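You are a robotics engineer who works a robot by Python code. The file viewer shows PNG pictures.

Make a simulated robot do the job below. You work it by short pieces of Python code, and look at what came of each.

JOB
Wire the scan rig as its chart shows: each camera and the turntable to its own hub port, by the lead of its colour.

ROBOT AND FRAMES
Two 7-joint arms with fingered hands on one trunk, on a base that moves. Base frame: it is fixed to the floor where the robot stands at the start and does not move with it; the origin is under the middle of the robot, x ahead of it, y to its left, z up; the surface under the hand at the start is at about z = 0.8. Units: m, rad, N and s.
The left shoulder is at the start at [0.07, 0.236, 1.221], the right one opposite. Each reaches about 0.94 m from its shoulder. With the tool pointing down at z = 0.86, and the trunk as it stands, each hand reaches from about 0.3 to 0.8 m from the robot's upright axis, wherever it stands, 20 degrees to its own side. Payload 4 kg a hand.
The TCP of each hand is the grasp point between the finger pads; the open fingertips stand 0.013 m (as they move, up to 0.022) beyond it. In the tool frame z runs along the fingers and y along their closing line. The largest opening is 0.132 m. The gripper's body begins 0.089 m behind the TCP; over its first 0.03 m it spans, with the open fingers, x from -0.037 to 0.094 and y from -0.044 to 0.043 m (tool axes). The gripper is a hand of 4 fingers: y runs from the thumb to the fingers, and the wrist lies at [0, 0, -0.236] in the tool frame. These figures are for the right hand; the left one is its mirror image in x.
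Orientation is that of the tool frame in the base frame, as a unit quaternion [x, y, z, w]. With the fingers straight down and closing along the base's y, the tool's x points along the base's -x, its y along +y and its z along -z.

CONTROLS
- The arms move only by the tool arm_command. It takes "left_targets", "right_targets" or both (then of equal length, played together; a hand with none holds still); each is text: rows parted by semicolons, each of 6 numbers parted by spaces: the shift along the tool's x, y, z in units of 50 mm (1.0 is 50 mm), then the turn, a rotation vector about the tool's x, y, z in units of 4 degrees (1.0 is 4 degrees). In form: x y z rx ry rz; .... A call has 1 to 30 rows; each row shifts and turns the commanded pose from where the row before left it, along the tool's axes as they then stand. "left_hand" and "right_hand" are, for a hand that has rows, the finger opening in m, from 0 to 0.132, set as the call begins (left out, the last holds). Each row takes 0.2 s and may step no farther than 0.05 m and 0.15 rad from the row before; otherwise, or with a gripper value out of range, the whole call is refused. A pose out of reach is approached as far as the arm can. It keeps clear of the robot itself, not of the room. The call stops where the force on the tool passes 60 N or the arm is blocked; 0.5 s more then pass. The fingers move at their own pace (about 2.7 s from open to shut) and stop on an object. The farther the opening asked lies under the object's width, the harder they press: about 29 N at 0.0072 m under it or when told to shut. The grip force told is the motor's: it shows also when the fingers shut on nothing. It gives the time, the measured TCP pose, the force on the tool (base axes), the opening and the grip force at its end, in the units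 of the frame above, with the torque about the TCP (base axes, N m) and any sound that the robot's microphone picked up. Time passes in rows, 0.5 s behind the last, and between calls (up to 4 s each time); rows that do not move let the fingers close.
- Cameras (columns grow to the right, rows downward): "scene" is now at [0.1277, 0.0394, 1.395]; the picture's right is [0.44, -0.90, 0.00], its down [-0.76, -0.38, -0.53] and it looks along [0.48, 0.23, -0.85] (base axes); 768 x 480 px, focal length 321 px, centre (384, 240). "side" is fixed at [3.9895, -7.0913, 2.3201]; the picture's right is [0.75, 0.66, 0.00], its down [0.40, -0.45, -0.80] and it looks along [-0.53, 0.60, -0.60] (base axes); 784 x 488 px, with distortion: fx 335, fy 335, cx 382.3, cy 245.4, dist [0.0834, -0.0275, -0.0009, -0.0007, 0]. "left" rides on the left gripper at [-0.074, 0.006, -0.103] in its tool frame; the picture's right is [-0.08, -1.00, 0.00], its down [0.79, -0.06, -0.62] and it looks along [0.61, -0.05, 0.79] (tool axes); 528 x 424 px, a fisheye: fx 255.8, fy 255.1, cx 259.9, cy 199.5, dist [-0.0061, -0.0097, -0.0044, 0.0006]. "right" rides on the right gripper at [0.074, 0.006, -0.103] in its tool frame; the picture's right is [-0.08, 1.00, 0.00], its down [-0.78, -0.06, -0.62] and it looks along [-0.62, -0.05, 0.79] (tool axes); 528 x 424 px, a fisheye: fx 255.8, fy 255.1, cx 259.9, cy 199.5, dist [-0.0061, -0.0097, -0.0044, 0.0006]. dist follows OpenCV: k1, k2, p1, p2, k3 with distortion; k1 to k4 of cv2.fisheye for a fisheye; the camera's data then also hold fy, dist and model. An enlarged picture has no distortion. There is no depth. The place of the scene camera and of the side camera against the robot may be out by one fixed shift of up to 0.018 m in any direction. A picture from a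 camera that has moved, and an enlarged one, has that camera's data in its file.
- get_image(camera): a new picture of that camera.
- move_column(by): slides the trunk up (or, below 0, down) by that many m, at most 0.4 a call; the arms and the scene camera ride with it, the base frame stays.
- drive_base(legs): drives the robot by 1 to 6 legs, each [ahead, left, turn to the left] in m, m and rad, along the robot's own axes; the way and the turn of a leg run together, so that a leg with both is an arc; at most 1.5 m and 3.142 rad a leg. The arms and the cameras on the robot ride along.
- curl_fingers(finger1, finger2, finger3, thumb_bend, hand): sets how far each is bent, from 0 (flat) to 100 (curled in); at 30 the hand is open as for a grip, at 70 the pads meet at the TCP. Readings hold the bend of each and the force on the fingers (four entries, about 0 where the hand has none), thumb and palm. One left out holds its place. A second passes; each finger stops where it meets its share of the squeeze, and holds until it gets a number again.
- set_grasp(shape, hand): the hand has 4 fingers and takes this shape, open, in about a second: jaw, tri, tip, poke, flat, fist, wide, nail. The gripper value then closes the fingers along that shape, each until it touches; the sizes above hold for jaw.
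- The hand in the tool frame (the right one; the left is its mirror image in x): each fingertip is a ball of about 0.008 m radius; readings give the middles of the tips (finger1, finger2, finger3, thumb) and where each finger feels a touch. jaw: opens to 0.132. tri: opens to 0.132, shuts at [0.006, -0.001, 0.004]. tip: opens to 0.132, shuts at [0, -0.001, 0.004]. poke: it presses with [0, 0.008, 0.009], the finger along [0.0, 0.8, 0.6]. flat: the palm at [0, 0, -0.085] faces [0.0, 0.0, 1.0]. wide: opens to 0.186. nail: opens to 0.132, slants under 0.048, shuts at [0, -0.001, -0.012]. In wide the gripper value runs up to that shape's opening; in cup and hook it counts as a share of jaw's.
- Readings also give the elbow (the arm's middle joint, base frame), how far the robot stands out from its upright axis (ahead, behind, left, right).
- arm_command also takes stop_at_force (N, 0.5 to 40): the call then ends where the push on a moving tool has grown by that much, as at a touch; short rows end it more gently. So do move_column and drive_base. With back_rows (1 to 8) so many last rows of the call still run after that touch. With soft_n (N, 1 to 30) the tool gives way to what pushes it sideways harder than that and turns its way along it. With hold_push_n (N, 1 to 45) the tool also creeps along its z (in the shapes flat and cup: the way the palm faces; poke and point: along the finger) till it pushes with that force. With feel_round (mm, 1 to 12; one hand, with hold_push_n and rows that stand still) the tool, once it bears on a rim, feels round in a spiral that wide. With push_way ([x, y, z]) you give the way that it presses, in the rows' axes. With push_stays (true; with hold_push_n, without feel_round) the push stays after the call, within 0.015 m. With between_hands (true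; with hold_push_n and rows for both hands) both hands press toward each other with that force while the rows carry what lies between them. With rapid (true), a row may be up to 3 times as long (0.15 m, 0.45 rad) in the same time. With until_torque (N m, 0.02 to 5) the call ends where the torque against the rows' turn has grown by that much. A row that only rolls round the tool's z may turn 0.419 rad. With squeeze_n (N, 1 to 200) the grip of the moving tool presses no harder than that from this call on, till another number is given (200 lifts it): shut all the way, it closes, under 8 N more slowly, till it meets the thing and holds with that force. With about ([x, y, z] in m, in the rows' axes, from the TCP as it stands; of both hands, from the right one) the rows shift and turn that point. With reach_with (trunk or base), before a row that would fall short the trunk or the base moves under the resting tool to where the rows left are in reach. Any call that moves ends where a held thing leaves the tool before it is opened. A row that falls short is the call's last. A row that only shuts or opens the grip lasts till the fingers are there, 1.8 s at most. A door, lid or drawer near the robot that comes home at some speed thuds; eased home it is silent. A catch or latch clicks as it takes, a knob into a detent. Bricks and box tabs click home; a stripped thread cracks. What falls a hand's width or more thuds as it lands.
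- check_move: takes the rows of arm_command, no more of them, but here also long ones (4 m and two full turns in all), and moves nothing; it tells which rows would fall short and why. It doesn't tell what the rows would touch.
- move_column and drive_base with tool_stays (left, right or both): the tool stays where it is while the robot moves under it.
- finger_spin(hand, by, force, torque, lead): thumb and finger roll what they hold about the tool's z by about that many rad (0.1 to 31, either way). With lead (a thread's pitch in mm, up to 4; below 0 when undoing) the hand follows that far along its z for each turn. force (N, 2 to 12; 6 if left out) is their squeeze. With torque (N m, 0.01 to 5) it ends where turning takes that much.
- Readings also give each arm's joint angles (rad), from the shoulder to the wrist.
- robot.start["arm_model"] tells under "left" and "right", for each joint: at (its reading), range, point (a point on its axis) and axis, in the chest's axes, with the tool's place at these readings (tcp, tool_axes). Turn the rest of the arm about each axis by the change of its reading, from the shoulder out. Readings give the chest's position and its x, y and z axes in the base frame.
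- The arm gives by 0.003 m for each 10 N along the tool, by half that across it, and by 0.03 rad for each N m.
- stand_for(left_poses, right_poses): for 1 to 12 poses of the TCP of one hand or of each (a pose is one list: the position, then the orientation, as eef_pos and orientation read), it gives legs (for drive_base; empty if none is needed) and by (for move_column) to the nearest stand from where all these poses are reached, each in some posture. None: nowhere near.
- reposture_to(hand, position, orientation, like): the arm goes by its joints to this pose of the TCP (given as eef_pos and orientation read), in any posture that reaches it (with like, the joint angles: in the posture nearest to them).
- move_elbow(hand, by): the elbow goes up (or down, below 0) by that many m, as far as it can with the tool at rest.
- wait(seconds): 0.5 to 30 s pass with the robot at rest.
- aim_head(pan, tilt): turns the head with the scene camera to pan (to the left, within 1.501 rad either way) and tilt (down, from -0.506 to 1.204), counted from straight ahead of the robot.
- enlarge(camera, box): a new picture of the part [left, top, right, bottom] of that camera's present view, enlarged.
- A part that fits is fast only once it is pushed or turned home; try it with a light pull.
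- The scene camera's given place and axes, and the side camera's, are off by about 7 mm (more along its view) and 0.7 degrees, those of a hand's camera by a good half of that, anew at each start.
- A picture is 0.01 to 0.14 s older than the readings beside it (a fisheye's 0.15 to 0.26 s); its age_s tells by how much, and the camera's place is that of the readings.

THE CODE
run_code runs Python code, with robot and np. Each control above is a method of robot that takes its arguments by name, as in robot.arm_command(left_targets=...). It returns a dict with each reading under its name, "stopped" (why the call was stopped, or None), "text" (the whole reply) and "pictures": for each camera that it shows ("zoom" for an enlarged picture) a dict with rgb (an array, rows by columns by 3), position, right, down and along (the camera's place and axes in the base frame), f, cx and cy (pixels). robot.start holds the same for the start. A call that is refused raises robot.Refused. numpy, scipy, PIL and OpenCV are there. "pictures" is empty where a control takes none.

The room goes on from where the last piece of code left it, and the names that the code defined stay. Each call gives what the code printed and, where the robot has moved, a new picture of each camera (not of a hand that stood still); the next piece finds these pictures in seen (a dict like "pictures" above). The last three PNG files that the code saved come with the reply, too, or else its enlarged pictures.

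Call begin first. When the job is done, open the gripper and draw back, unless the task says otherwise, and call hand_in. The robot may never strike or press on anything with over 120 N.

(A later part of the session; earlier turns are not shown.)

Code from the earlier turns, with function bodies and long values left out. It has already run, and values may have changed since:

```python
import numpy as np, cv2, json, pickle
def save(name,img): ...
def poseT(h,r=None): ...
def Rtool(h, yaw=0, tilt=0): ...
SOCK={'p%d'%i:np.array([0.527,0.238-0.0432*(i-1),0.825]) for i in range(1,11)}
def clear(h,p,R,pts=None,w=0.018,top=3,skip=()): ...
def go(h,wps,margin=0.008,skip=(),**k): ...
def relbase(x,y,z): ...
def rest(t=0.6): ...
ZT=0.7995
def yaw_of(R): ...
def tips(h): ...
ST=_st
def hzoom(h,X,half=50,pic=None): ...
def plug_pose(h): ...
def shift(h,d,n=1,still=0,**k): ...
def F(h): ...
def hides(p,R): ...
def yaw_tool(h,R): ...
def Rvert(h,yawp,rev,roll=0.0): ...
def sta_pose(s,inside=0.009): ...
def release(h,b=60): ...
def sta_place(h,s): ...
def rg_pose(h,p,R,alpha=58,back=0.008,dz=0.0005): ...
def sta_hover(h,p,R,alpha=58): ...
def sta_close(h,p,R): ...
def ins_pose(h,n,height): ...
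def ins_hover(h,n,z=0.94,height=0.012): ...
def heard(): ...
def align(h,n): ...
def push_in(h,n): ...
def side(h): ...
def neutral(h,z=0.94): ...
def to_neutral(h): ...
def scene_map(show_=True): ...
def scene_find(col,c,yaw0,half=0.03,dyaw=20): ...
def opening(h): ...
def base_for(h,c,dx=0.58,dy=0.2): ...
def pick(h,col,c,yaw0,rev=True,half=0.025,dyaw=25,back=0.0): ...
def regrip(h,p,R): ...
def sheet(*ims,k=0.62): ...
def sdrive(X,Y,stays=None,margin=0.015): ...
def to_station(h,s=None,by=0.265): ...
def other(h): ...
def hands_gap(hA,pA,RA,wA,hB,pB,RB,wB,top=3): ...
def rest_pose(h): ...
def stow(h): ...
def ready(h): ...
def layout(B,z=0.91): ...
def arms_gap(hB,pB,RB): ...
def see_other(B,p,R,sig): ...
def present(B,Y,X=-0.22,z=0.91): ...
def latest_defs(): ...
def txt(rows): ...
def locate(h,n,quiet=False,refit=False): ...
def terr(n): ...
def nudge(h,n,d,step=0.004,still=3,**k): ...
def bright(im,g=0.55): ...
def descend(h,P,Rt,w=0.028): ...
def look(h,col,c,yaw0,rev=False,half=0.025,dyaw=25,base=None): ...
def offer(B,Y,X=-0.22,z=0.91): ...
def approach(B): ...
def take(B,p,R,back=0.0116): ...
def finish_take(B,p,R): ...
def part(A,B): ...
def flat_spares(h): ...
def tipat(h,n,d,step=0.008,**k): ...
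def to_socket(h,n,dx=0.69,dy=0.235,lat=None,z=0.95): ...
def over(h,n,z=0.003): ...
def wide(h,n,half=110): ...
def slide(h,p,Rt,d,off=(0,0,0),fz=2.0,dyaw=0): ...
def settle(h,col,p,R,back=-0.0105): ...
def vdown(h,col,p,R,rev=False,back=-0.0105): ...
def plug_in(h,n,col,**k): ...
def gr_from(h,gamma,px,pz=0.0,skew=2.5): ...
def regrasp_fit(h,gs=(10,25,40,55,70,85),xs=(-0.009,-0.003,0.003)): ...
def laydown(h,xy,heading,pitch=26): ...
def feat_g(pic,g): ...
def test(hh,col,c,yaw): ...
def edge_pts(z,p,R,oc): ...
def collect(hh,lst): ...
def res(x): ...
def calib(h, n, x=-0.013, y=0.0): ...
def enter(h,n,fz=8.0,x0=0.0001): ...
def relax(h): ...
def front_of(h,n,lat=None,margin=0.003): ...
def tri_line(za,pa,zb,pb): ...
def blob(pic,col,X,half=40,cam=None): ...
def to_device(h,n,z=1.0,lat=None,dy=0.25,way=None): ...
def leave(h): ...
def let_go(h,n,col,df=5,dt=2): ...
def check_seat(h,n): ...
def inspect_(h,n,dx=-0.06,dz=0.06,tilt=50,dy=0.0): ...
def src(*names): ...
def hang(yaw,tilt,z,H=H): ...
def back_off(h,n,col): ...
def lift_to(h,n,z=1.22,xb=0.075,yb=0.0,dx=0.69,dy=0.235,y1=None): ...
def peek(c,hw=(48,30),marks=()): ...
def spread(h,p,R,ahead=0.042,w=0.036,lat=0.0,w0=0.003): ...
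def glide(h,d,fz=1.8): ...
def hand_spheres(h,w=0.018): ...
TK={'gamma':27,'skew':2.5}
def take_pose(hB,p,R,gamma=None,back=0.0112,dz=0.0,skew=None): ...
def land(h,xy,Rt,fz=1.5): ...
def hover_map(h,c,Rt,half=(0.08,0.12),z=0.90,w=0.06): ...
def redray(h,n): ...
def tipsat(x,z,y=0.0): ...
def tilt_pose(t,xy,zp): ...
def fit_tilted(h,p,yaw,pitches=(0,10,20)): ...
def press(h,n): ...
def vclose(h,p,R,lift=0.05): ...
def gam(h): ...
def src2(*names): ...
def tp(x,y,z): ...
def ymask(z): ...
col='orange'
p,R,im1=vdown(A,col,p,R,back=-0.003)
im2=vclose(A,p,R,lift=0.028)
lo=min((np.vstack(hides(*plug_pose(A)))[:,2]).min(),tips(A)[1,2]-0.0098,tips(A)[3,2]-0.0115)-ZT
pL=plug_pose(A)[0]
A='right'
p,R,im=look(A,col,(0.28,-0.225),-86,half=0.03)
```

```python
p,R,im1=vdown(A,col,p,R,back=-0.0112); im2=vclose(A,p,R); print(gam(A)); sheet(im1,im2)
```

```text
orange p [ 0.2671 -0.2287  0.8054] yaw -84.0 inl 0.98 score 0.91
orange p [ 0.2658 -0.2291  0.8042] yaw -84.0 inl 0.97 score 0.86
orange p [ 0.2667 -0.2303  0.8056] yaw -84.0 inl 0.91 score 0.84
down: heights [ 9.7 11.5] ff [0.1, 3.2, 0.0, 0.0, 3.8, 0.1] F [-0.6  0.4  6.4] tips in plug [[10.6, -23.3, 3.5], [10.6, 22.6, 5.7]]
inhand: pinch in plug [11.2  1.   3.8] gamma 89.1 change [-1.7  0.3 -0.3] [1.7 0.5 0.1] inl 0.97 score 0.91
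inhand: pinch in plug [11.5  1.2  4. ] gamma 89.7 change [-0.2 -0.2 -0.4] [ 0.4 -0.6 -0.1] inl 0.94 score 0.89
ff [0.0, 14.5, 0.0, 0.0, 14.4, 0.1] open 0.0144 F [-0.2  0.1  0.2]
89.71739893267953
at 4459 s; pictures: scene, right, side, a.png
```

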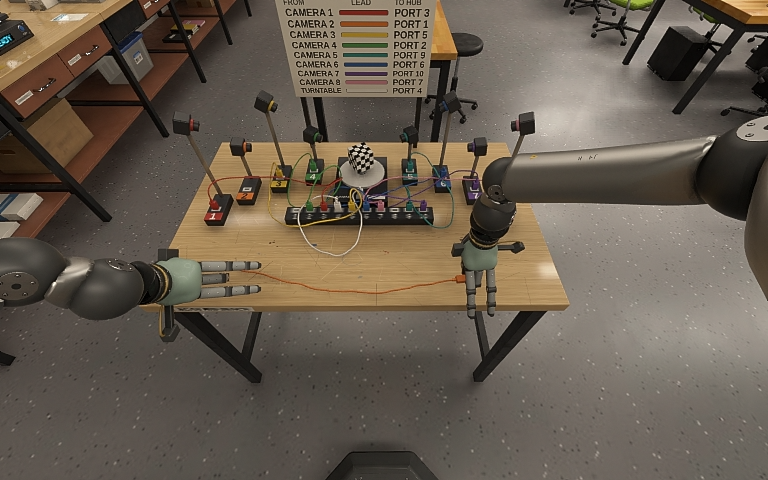

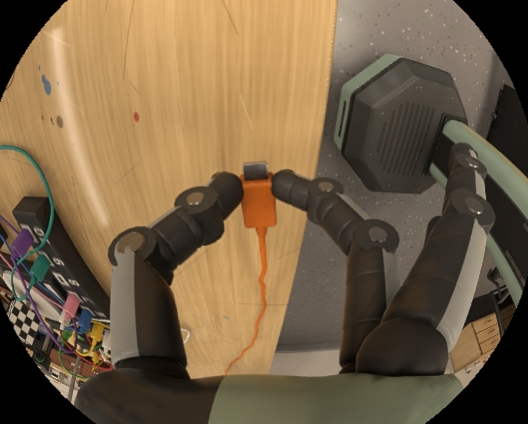

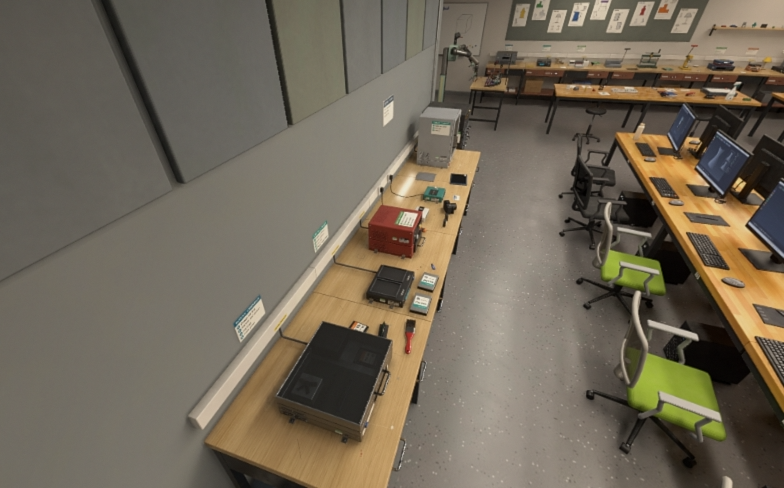

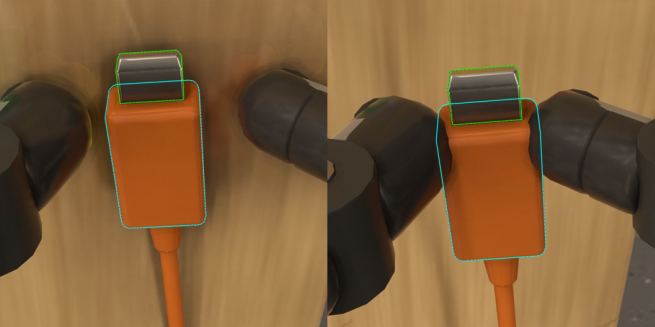

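```python
pa,Ra=poseT(A); go(A,[(np.r_[0.33,-0.185,0.92],Ra)],step=0.015,stop_at_force=2)
sdrive(-0.22,-0.12,stays=A); im0=offer('left',-0.15,z=0.92); TK.update(gamma=32,skew=0.5)
p,R,im=approach('left'); sheet(im0,im)
```

```text
inhand: pinch in plug [11.7  1.2  3. ] gamma 93.3 change [-0.  -0.   0.3] [ 0.4 -3.6 -0.1] inl 0.83 score 0.74
[(('thumb', 'finger'), 0.0056), (('finger', 'thumb'), 0.0063), (('palm', 'cam'), 0.0141), (('thumb', 'thumb'), 0.0257)]
seen: off [ 1.7  1.4 -1.3] [0.  1.6 0.3] score 0.97
at 4479 s; pictures: scene, right, left, side, a.png
```

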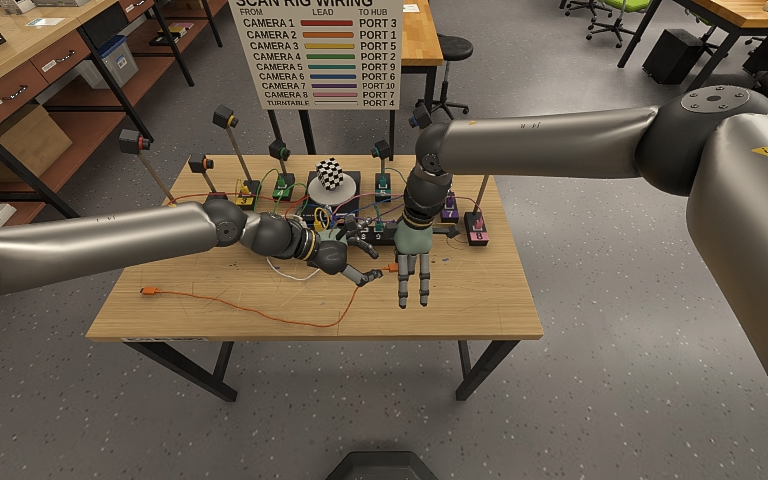

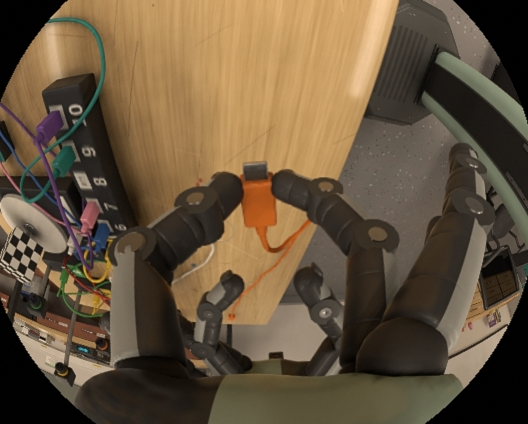

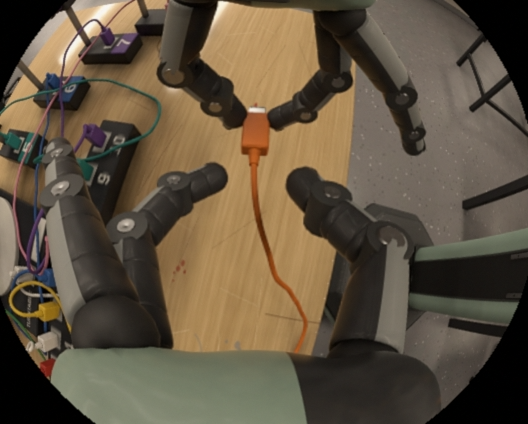

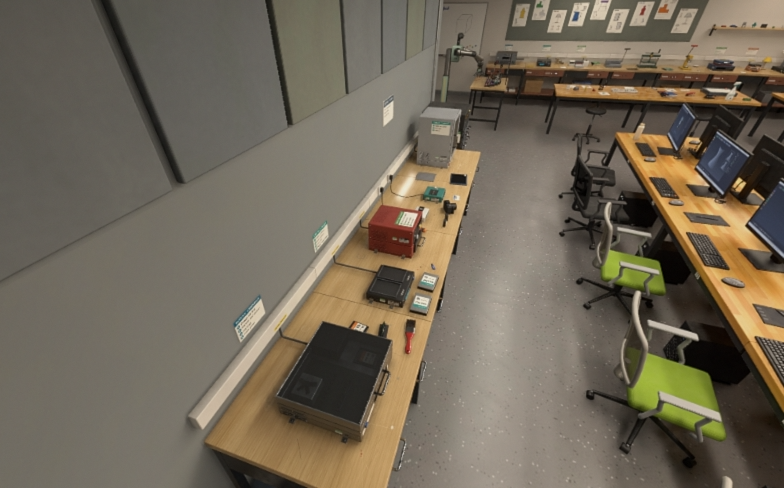

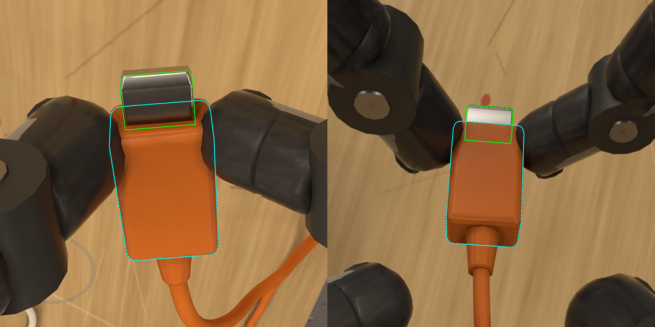

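```python
im=take('left',p,R,back=0.010); TK.update(gamma=27,skew=2.5)
if im is not None: save('a',im)
h='left'; n='c2'; print(gam(h),F(h).round(1)); P,Rt=ins_pose(h,n,0.0); print(P.round(4),Rt.round(2)); print(clear(h,P-[0,0,0.009],Rt,w=opening(h),top=4))
```

```text
seen: off [-1.2  0.5  0.5] [ 0.1  0.4 -0.1] score 0.98
seen: off [1.2 0.1 0. ] [ 0.1 -0.4 -0.1] score 0.95
seen: off [ 0.4 -0.1  1.6] [-0.1 -0.2  0.1] score 0.95
seen: off [-0.1 -0.   0.1] [0.1 0.  0. ] score 0.96
tips in plug [[-9.0, 22.1, -0.5], [-10.1, -23.2, 0.1]]
B [0.0, 3.8, 0.0, 0.0, 4.9, 0.0] A [0.0, 14.0, 0.1, 0.0, 15.1, 0.0] [-0.7 -0.3  0.2]
seen: off [-0.5  0.1 -1.4] [ 0.5  0.  -0.6] score 0.95
B [0.0, 11.7, 0.1, 0.0, 12.9, 0.1] tips in plug [[-7.7, 13.8, -0.2], [-9.4, -16.1, -0.2]]
inhand: pinch in plug [-7.3 -1.  -1. ] gamma 33.0 change [-0.5  0.4  0.6] [-1.  -0.5 -0.8] inl 1.00 score 0.96
ff [0.1, 21.9, 0.0, 0.0, 21.9, 0.0]
32.98545745141736 [0.1 0.2 0. ]
[0.612  0.3921 0.8648] [[ 0.84 -0.02  0.54]
 [-0.   -1.   -0.03]
 [ 0.54  0.03 -0.84]]
[(0.002, 'pole1', 'thumb'), (0.0126, 'stand2', 'thumb'), (0.0234, 'head1', 'wrist'), (0.0296, 'stand1', 'thumb')]
at 4503 s; pictures: scene, right, left, side, a.png
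```

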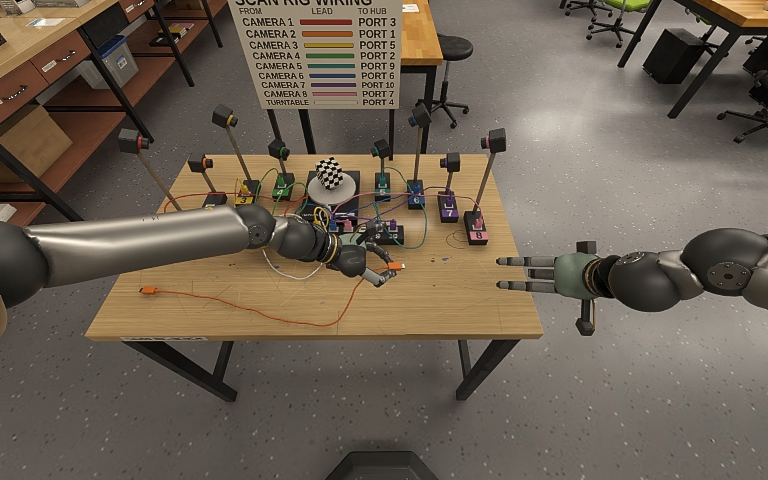

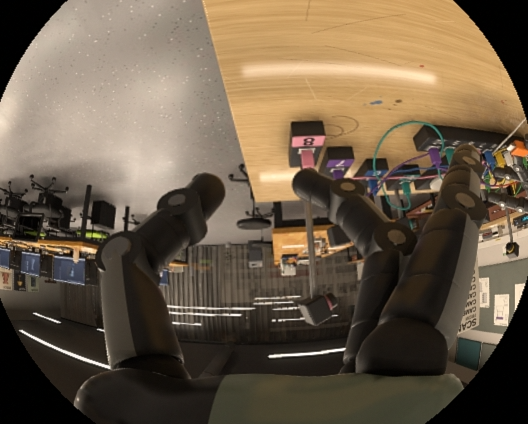

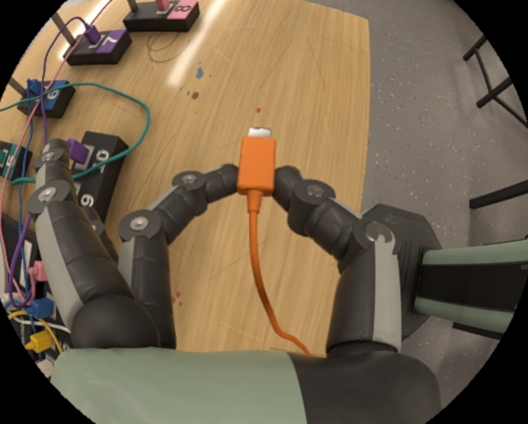

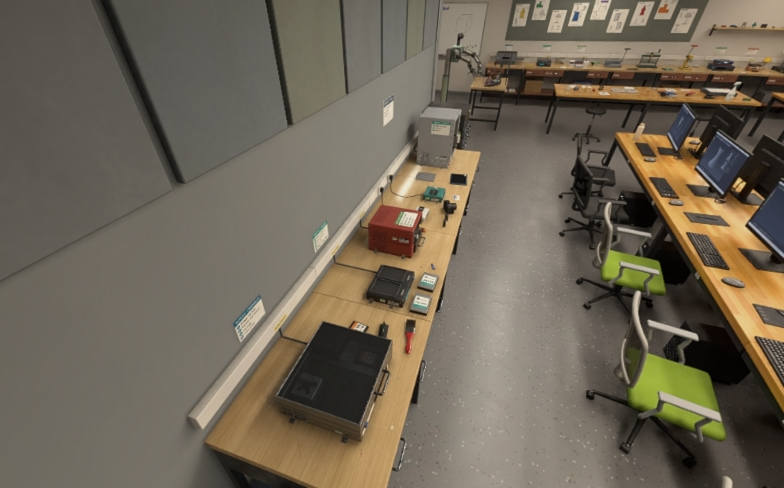

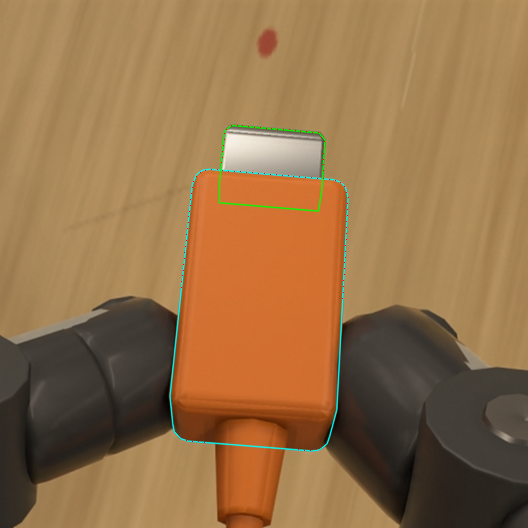

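```python
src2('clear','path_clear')
for lat in(0,-0.008,-0.015,-0.025):
    print('lat',lat)
    for d in([-0.10,0.10],[-0.07,0.06],[-0.05,0.04],[-0.03,0.06],[-0.03,0.02],[-0.02,0.012],[-0.013,0.003],[0,0.006],[0,-0.009],[-0.013,-0.006],[-0.025,0.006]):
        c=clear(h,P+[d[0],lat,d[1]],Rt,w=opening(h),top=2); print('  ',d,c)
```

```text
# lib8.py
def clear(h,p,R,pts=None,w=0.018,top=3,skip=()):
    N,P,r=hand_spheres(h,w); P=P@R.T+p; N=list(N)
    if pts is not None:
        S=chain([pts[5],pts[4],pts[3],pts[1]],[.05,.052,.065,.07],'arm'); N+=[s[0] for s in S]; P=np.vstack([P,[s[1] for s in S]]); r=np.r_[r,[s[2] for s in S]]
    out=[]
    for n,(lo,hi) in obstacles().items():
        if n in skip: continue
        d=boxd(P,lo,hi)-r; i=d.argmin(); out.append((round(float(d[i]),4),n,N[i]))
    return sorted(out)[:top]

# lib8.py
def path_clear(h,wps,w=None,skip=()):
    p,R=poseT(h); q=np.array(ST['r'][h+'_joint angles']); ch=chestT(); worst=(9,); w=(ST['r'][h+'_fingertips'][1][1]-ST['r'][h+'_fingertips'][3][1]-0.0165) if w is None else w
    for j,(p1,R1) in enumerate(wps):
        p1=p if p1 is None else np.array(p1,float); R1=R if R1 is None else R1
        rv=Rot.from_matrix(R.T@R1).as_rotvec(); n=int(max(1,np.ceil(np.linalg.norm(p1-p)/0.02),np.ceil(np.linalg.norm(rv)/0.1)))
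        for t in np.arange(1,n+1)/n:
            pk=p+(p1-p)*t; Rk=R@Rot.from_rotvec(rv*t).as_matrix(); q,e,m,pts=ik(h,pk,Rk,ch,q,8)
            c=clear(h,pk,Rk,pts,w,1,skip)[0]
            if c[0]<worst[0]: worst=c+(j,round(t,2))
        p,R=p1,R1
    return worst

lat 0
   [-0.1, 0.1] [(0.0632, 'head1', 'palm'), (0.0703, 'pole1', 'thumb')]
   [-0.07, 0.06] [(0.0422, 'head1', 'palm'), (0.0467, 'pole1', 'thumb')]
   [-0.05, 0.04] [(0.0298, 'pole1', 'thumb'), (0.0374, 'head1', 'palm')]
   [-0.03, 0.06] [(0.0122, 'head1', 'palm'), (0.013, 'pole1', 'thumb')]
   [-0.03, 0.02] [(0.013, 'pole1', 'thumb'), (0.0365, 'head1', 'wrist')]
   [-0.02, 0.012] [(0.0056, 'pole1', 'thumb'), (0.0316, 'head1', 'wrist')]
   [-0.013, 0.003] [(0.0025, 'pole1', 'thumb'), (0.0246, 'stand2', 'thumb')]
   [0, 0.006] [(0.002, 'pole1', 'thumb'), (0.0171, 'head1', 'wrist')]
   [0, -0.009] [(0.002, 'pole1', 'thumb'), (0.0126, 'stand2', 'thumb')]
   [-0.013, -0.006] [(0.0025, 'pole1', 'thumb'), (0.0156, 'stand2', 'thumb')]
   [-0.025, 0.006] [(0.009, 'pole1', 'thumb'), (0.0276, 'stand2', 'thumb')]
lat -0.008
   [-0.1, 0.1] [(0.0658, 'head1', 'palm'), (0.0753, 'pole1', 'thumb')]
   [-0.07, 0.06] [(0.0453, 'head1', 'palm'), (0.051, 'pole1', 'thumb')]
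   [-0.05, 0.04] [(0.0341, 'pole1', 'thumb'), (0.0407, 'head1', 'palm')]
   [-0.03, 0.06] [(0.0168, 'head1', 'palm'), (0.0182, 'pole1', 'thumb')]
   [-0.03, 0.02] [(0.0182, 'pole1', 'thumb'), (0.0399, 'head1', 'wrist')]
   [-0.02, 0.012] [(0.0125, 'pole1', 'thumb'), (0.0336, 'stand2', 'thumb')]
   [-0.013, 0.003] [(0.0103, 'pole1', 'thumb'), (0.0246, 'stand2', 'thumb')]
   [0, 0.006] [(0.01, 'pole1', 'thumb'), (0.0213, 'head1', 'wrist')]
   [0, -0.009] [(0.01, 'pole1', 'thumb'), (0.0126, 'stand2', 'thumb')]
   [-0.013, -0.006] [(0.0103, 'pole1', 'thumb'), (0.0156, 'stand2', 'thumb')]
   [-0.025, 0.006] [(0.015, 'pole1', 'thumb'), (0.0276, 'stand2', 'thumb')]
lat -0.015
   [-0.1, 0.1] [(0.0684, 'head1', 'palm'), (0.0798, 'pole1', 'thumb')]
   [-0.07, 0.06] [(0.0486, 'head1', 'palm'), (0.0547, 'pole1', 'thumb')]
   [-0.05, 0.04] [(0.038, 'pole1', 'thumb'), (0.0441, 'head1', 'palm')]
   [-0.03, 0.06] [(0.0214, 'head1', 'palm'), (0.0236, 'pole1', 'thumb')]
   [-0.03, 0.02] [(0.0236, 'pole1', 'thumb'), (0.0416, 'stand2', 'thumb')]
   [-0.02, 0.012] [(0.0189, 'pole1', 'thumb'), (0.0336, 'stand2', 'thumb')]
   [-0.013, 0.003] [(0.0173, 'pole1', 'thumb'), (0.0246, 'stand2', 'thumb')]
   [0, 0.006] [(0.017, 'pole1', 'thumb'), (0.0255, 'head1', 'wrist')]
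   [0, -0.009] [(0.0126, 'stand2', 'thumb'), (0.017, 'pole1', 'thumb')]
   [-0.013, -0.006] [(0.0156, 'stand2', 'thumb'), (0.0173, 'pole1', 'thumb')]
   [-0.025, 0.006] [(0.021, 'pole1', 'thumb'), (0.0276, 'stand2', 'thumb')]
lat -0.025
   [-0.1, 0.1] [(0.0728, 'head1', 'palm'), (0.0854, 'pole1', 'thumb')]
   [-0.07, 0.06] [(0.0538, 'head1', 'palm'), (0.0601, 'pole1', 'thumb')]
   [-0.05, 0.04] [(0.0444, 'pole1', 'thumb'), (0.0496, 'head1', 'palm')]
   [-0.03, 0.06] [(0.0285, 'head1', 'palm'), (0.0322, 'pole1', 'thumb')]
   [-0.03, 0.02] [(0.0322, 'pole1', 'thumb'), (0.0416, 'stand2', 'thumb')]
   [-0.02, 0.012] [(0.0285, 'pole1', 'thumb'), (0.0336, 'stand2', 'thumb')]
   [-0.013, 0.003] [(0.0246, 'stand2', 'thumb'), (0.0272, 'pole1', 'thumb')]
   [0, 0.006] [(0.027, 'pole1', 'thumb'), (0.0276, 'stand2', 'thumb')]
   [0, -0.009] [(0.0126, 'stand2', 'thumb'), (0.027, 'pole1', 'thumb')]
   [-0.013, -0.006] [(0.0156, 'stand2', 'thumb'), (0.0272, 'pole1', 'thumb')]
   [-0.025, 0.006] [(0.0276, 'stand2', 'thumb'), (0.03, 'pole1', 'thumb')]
at 4503 s; pictures: none, as the robot has not moved
```

```python
go(h,[(relbase(0.56,0.08,1.04),Rtool(h,-20,40))],step=0.015,stop_at_force=2.5)
X,Y=base_for(h,SOCK[n],0.72,0.25); print(X,Y); sdrive(-0.13,Y); print(poseT(h)[0].round(3),F(h).round(1))
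P,Rt=ins_pose(h,n,0.0)
go(h,[(np.r_[0.47,0.35,1.02],Rt)],step=0.015,stop_at_force=2.5); sdrive(X,Y,stays=h); rest(1.0); print(F(h).round(1))
```

```text
-0.10627037208165391 0.1414029394487082
[0.426 0.227 1.04 ] [-0.2 -0.2 -0.1]
[-0.  -0.1 -0.3]
at 4520 s; pictures: scene, right, left, side
```

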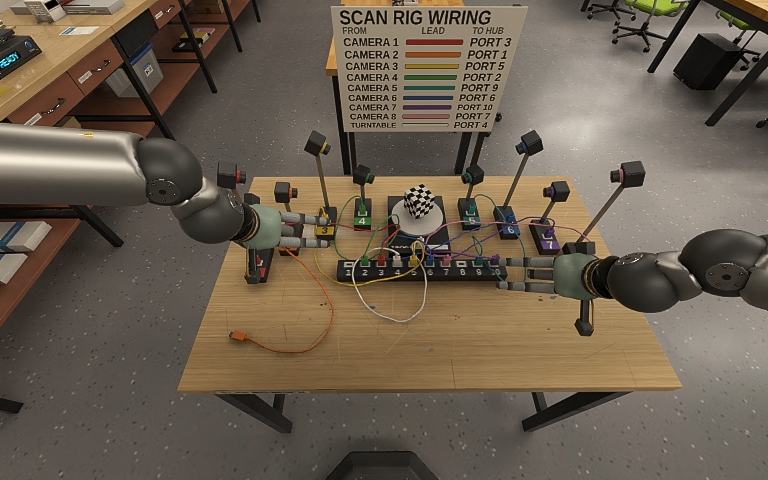

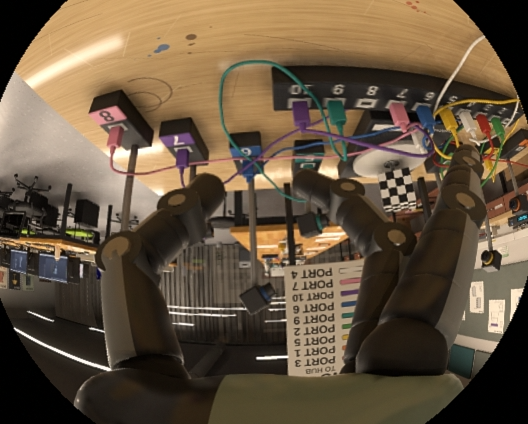

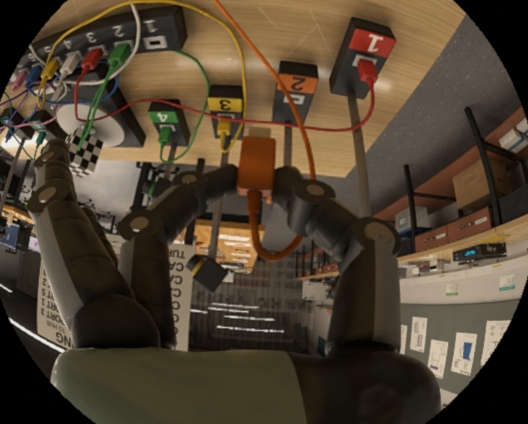

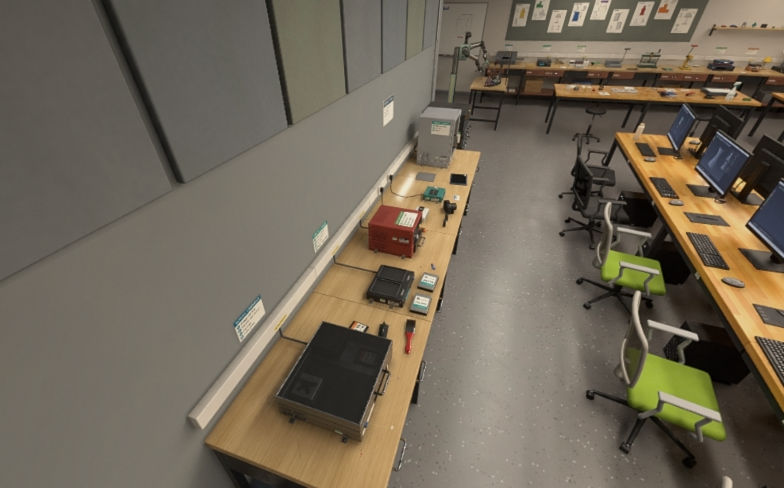

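```python
go(h,[(P+[-0.11,0.0,0.10],Rt),(P+[-0.085,0.003,0.045],Rt)],step=0.012,stop_at_force=2.5); rest(1.0); print(F(h).round(1))
save('a',peek(np.r_[0.55,0.38,0.85],(66,44)))
```

```text
[-0.1  0.2 -0.2]
at 4527 s; pictures: scene, left, side, a.png
```

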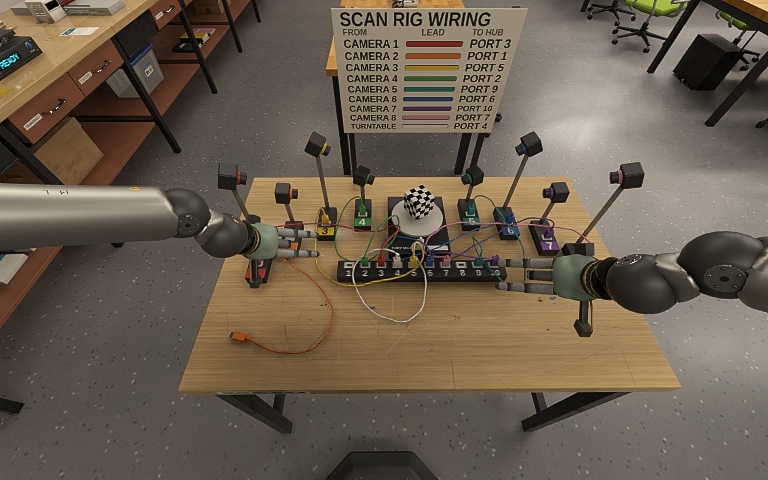

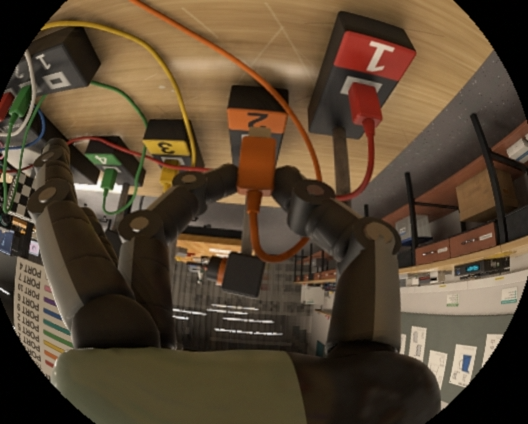

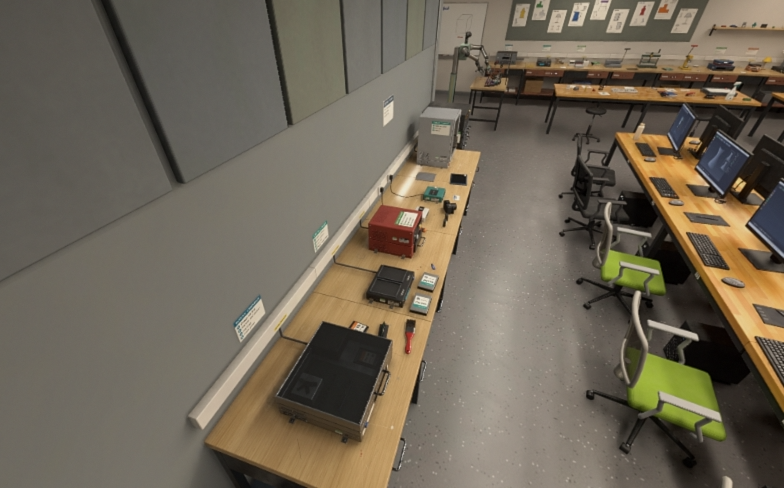

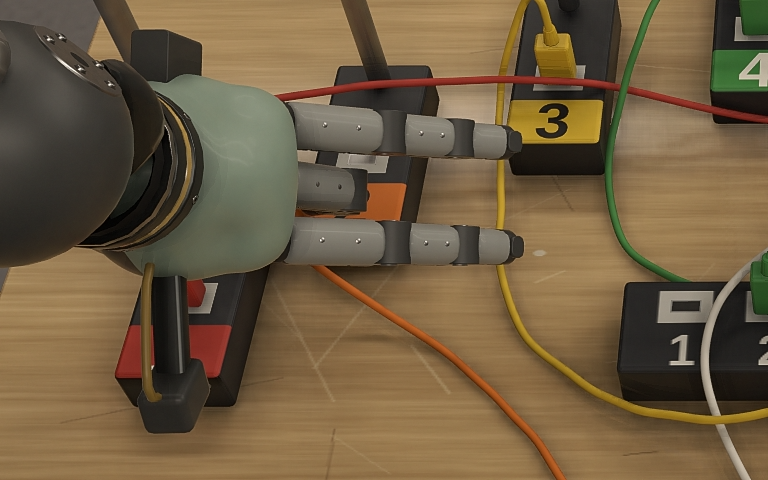

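```python
lat=-0.012
go(h,[(P+[-0.05,lat,0.03],Rt)],margin=0.003,step=0.01,stop_at_force=2.5)
tipat(h,n,[-0.025,lat,0.012],stop_at_force=2.5); tipat(h,n,[-0.022,-0.002,0.009],stop_at_force=2.5); rest(0.5)
im=locate(h,n); sheet(im,wide(h,n))
```

```text
tip err [-22.2  -2.3   7.4] turn [-0.1  0.3  0.5] plug inl 0.86 sock inl 0.96 F [0.1 0.2 0.1]
at 4532 s; pictures: scene, left, side, a.png
```

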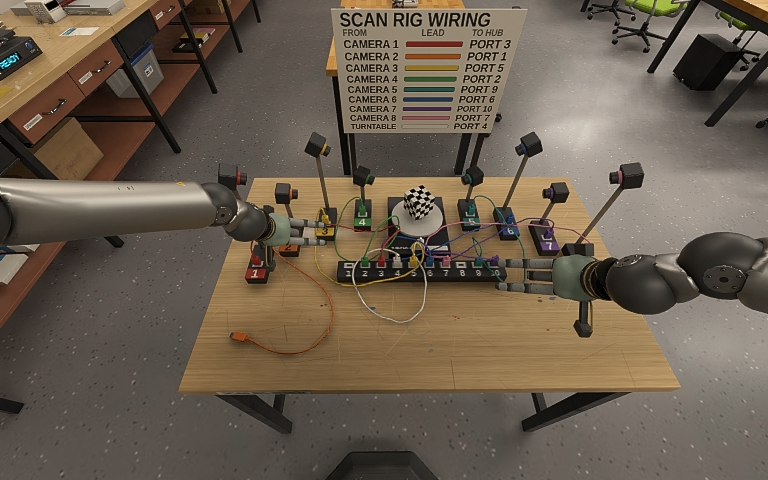

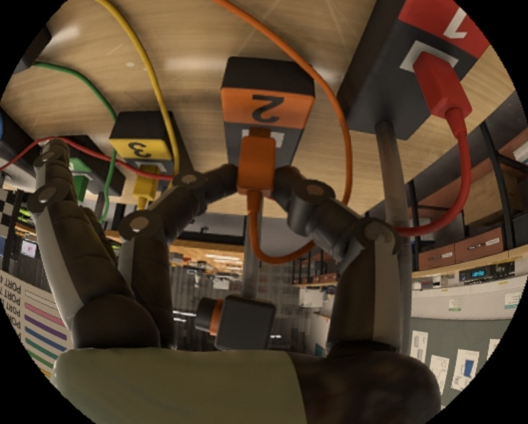

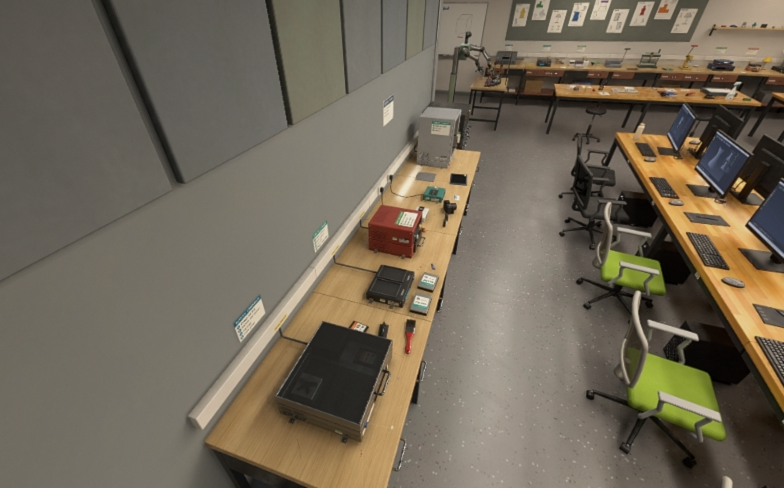

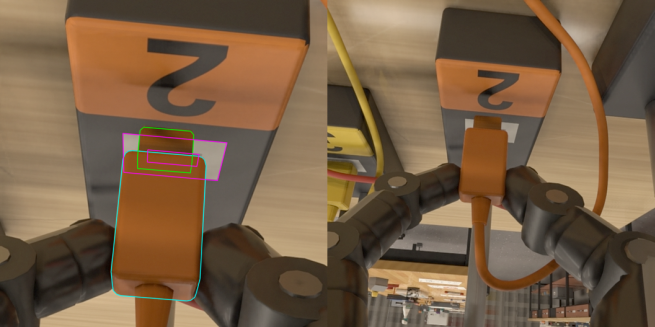

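```python
im0=calib(h,n,y=-0.002); im1=over(h,n); print(ST['r'][h+'_finger forces']); sheet(im0,im1,wide(h,n),k=0.8)
```

```text
touch [0.4, 0.6, 0.2, 0.7, 0.3, 0.9, 2.5] tip [-12.6  -1.5  -0.1] -> along ray 0.3 mm
tip err [-12.6  -1.6   2.9] turn [-0.1  0.3  0.5] plug inl 1.00 sock inl 0.97 F [-0.1  0.1 -0. ]
tip err [-0.5  0.3  6. ] turn [-0.1  0.3  0.5] plug inl 1.00 sock inl 0.90 F [ 0.2  0.2 -0.1]
tip err [ 1.1 -0.4  2.6] turn [-0.1  0.3  0.5] plug inl 1.00 sock inl 0.88 F [ 0.5 -0.2 -0.2]
[0.1, 22.2, 0.0, 0.0, 22.2, 0.0]
at 4548 s; pictures: scene, left, side, a.png
```

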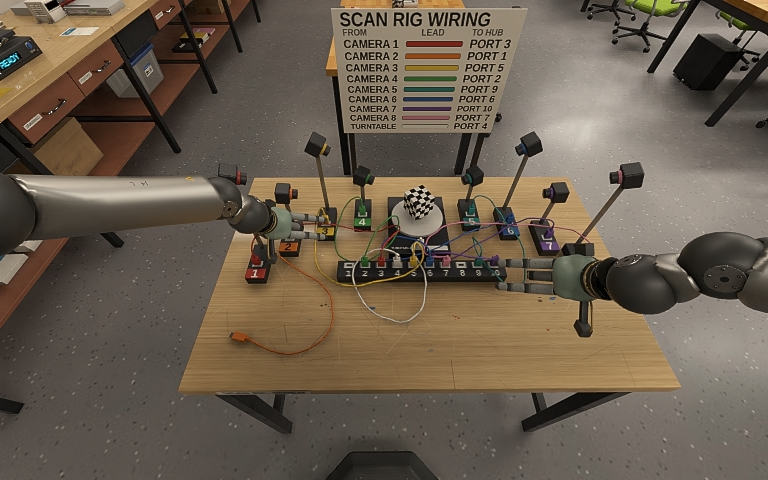

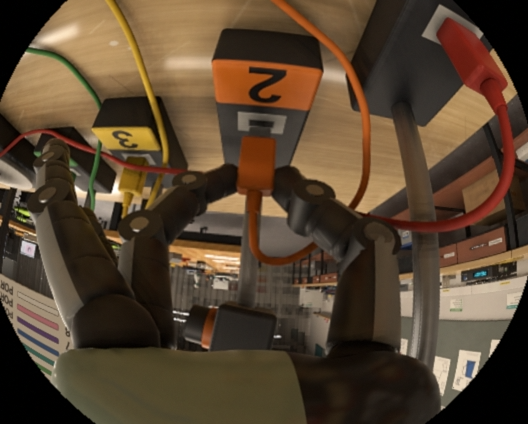

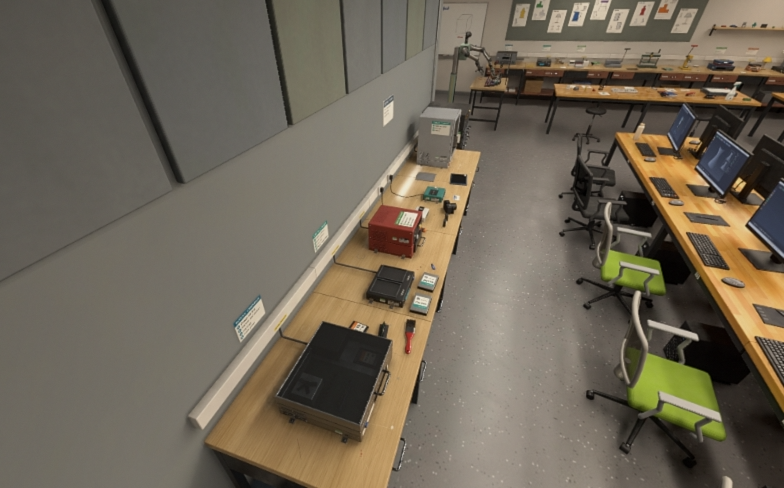

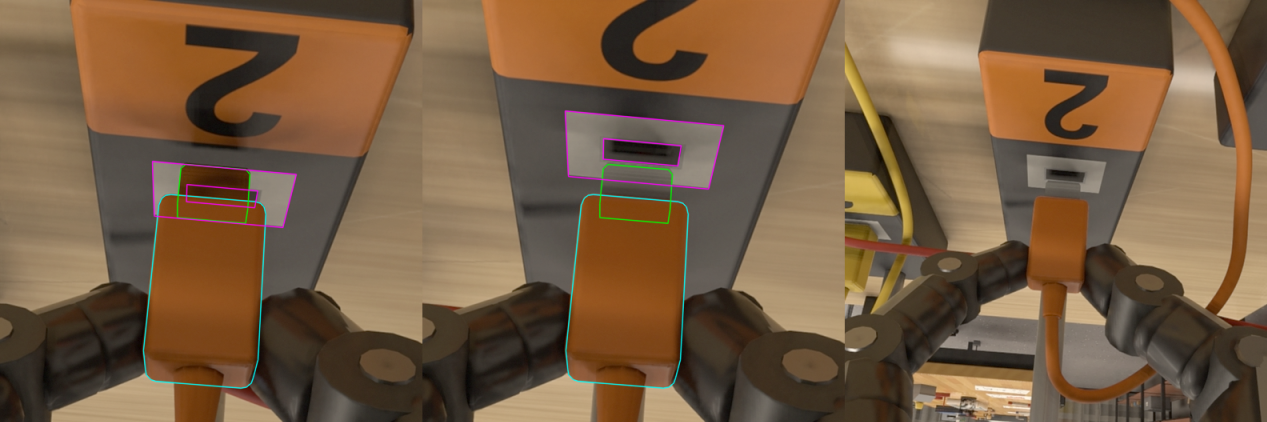

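```python
plug_in(h,n,'orange',dt=1.5)
```

```text
tip err [-0.2 -0.1  1.2] turn [-0.1  0.3  0.5] plug inl 1.00 sock inl 0.90 F [-0.3  0.2 -0.1]
[0.3, 0.2, 1.1, 1.6, 3.0, 3.6, 5.8, 6.2, 7.0, 7.8]
tip err [-0.2 -0.1 -3.5] turn [1.1 1.4 1.1] plug inl 1.00 sock inl 0.95 F [0.1 1.4 6.6]
  > heard: snap
[8.5, 8.6, 9.8, 11.0, 11.5, 8.4, 'snap', 10.6, 11.4, 13.1, 13.4, 15.6] F [-0.9  2.  15.6]
tip err [-0.2 -0.1 -8.9] turn [0.3 2.2 1.2] plug inl 0.99 sock inl 1.00 F [-1.6  2.1 15. ]
relaxed [0.7 1.  1.1]
released ff [0.0, 0.0, 0.0, 0.0, 0.1, 0.0] open 0.0228 F [-0.4 -0.6  0.2]
[ 0.7 -0.6  0.2] [-0.1  0.3  0.1]
seated c2 gap mm -0.05 inl 0.99 0.94
at 4576 s; pictures: scene, left, side, a.png
```

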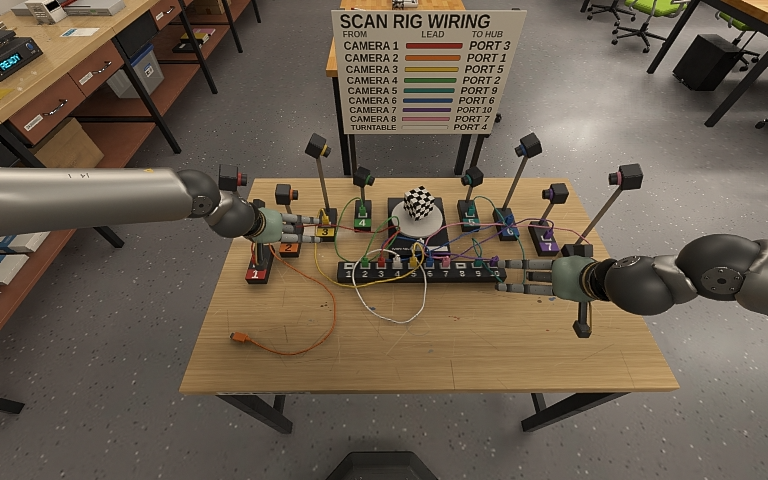

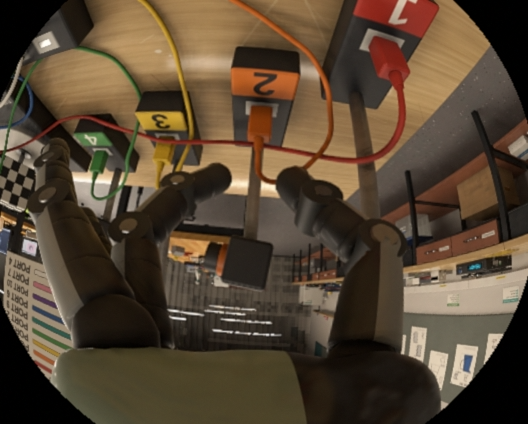

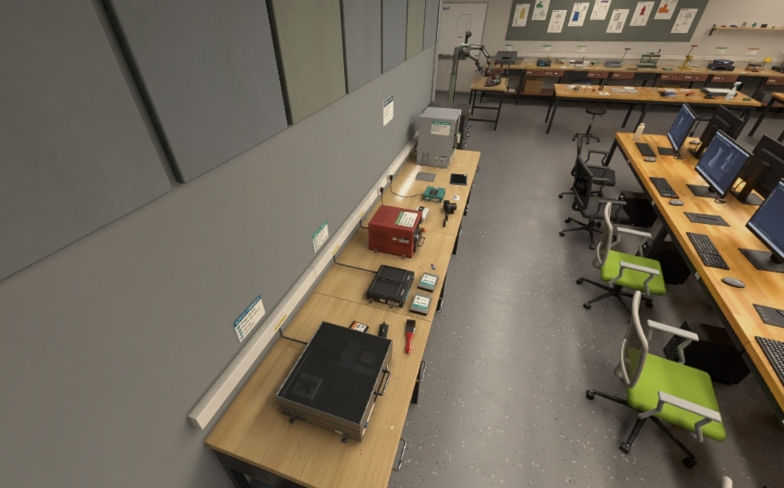

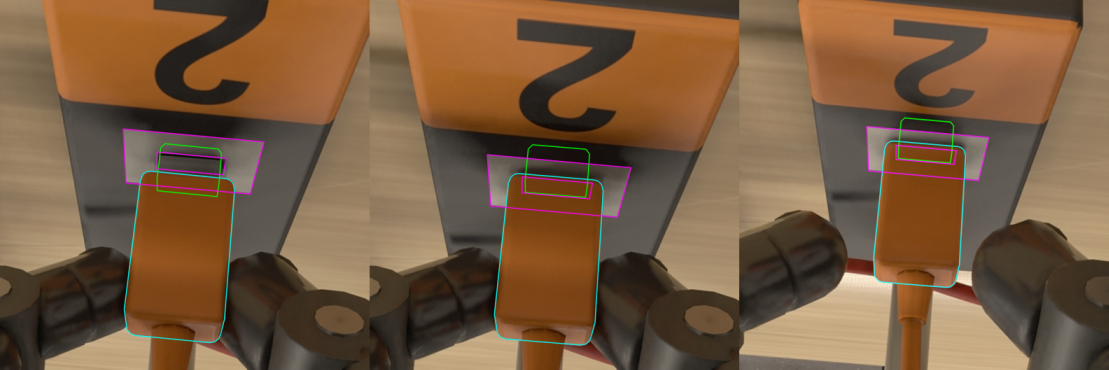

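```python
shift(h,[-0.07,-0.015,0.02],6,1,stop_at_force=2); go(h,[(np.r_[0.40,0.38,0.96],Rtool(h,0,25))],stop_at_force=2.5)
A='left'; sdrive(-0.24,0.20,stays='left')
p,R,im=look(A,col,(0.342,0.459),80,half=0.03); print(p.round(4),yaw_of(R)); save('a',im)
```

```text
orange p [0.3394 0.4666 0.8058] yaw 76.0 inl 0.92 score 0.86
[0.3394 0.4666 0.8058] 76.02252846624991
at 4597 s; pictures: scene, right, left, side, a.png
```

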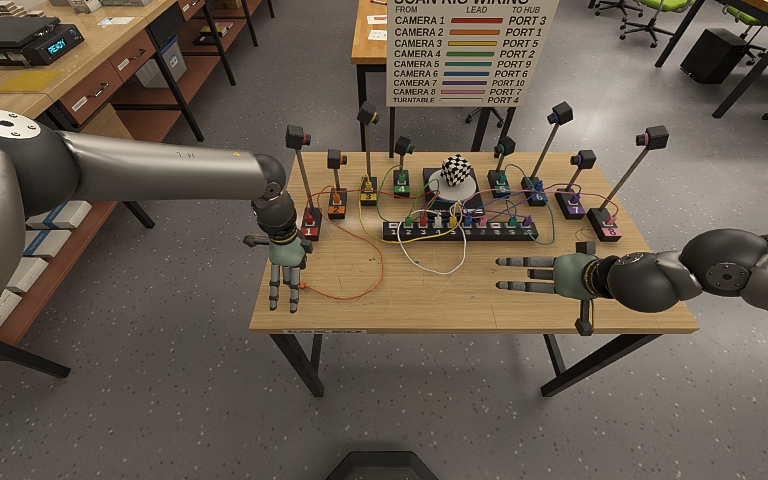

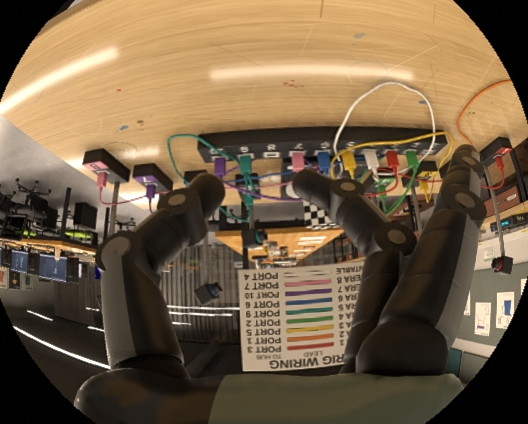

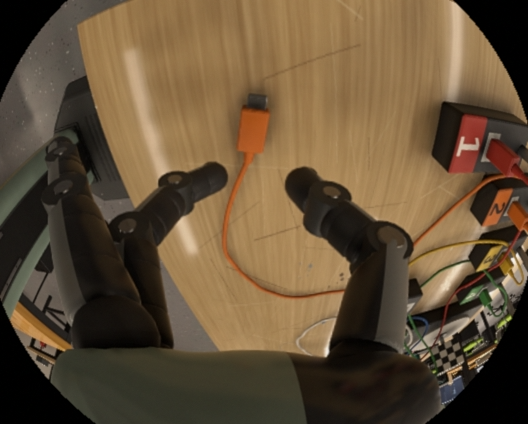

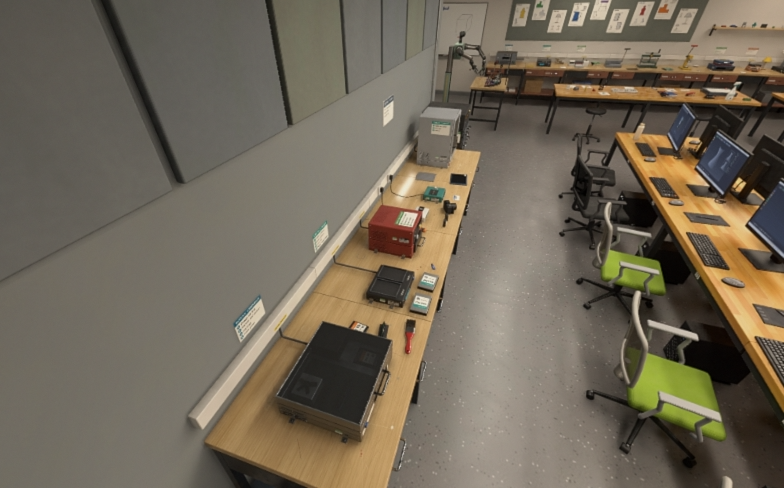

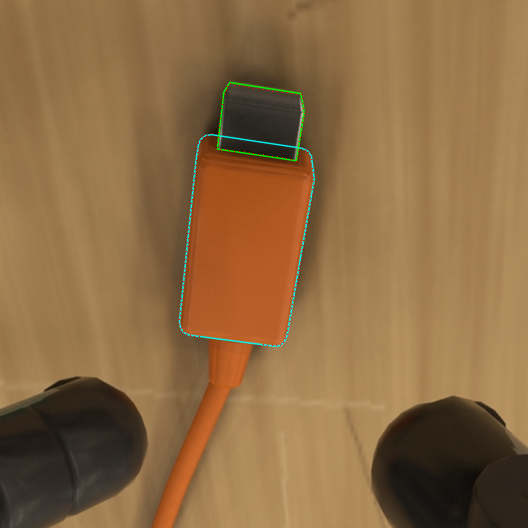

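```python
p,R,im1=vdown(A,col,p,R,back=-0.0112); im2=vclose(A,p,R); print(gam(A)); sheet(im1,im2)
```

```text
orange p [0.3397 0.4665 0.806 ] yaw 76.0 inl 0.92 score 0.83
orange p [0.3401 0.468  0.8055] yaw 75.8 inl 0.93 score 0.86
orange p [0.3399 0.4677 0.8062] yaw 75.9 inl 0.95 score 0.86
down: heights [10.3 12.1] ff [0.1, 4.4, 0.1, 0.0, 3.8, 0.1] F [-1.2 -0.   7.9] tips in plug [[11.1, 21.8, 3.7], [10.2, -24.7, 5.4]]
inhand: pinch in plug [10.4  0.9  2.6] gamma 89.8 change [ 0.  -2.9 -0.2] [-2.3  0.  -6.9] inl 0.97 score 0.90
inhand: pinch in plug [11.2  0.9  4. ] gamma 89.2 change [-0.8  0.  -1.3] [0.5 0.6 0. ] inl 0.96 score 0.87
ff [0.0, 13.9, 0.0, 0.0, 13.9, 0.0] open 0.0143 F [-0.1 -0.4 -0.1]
89.23941503047409
at 4613 s; pictures: scene, left, side, a.png
```

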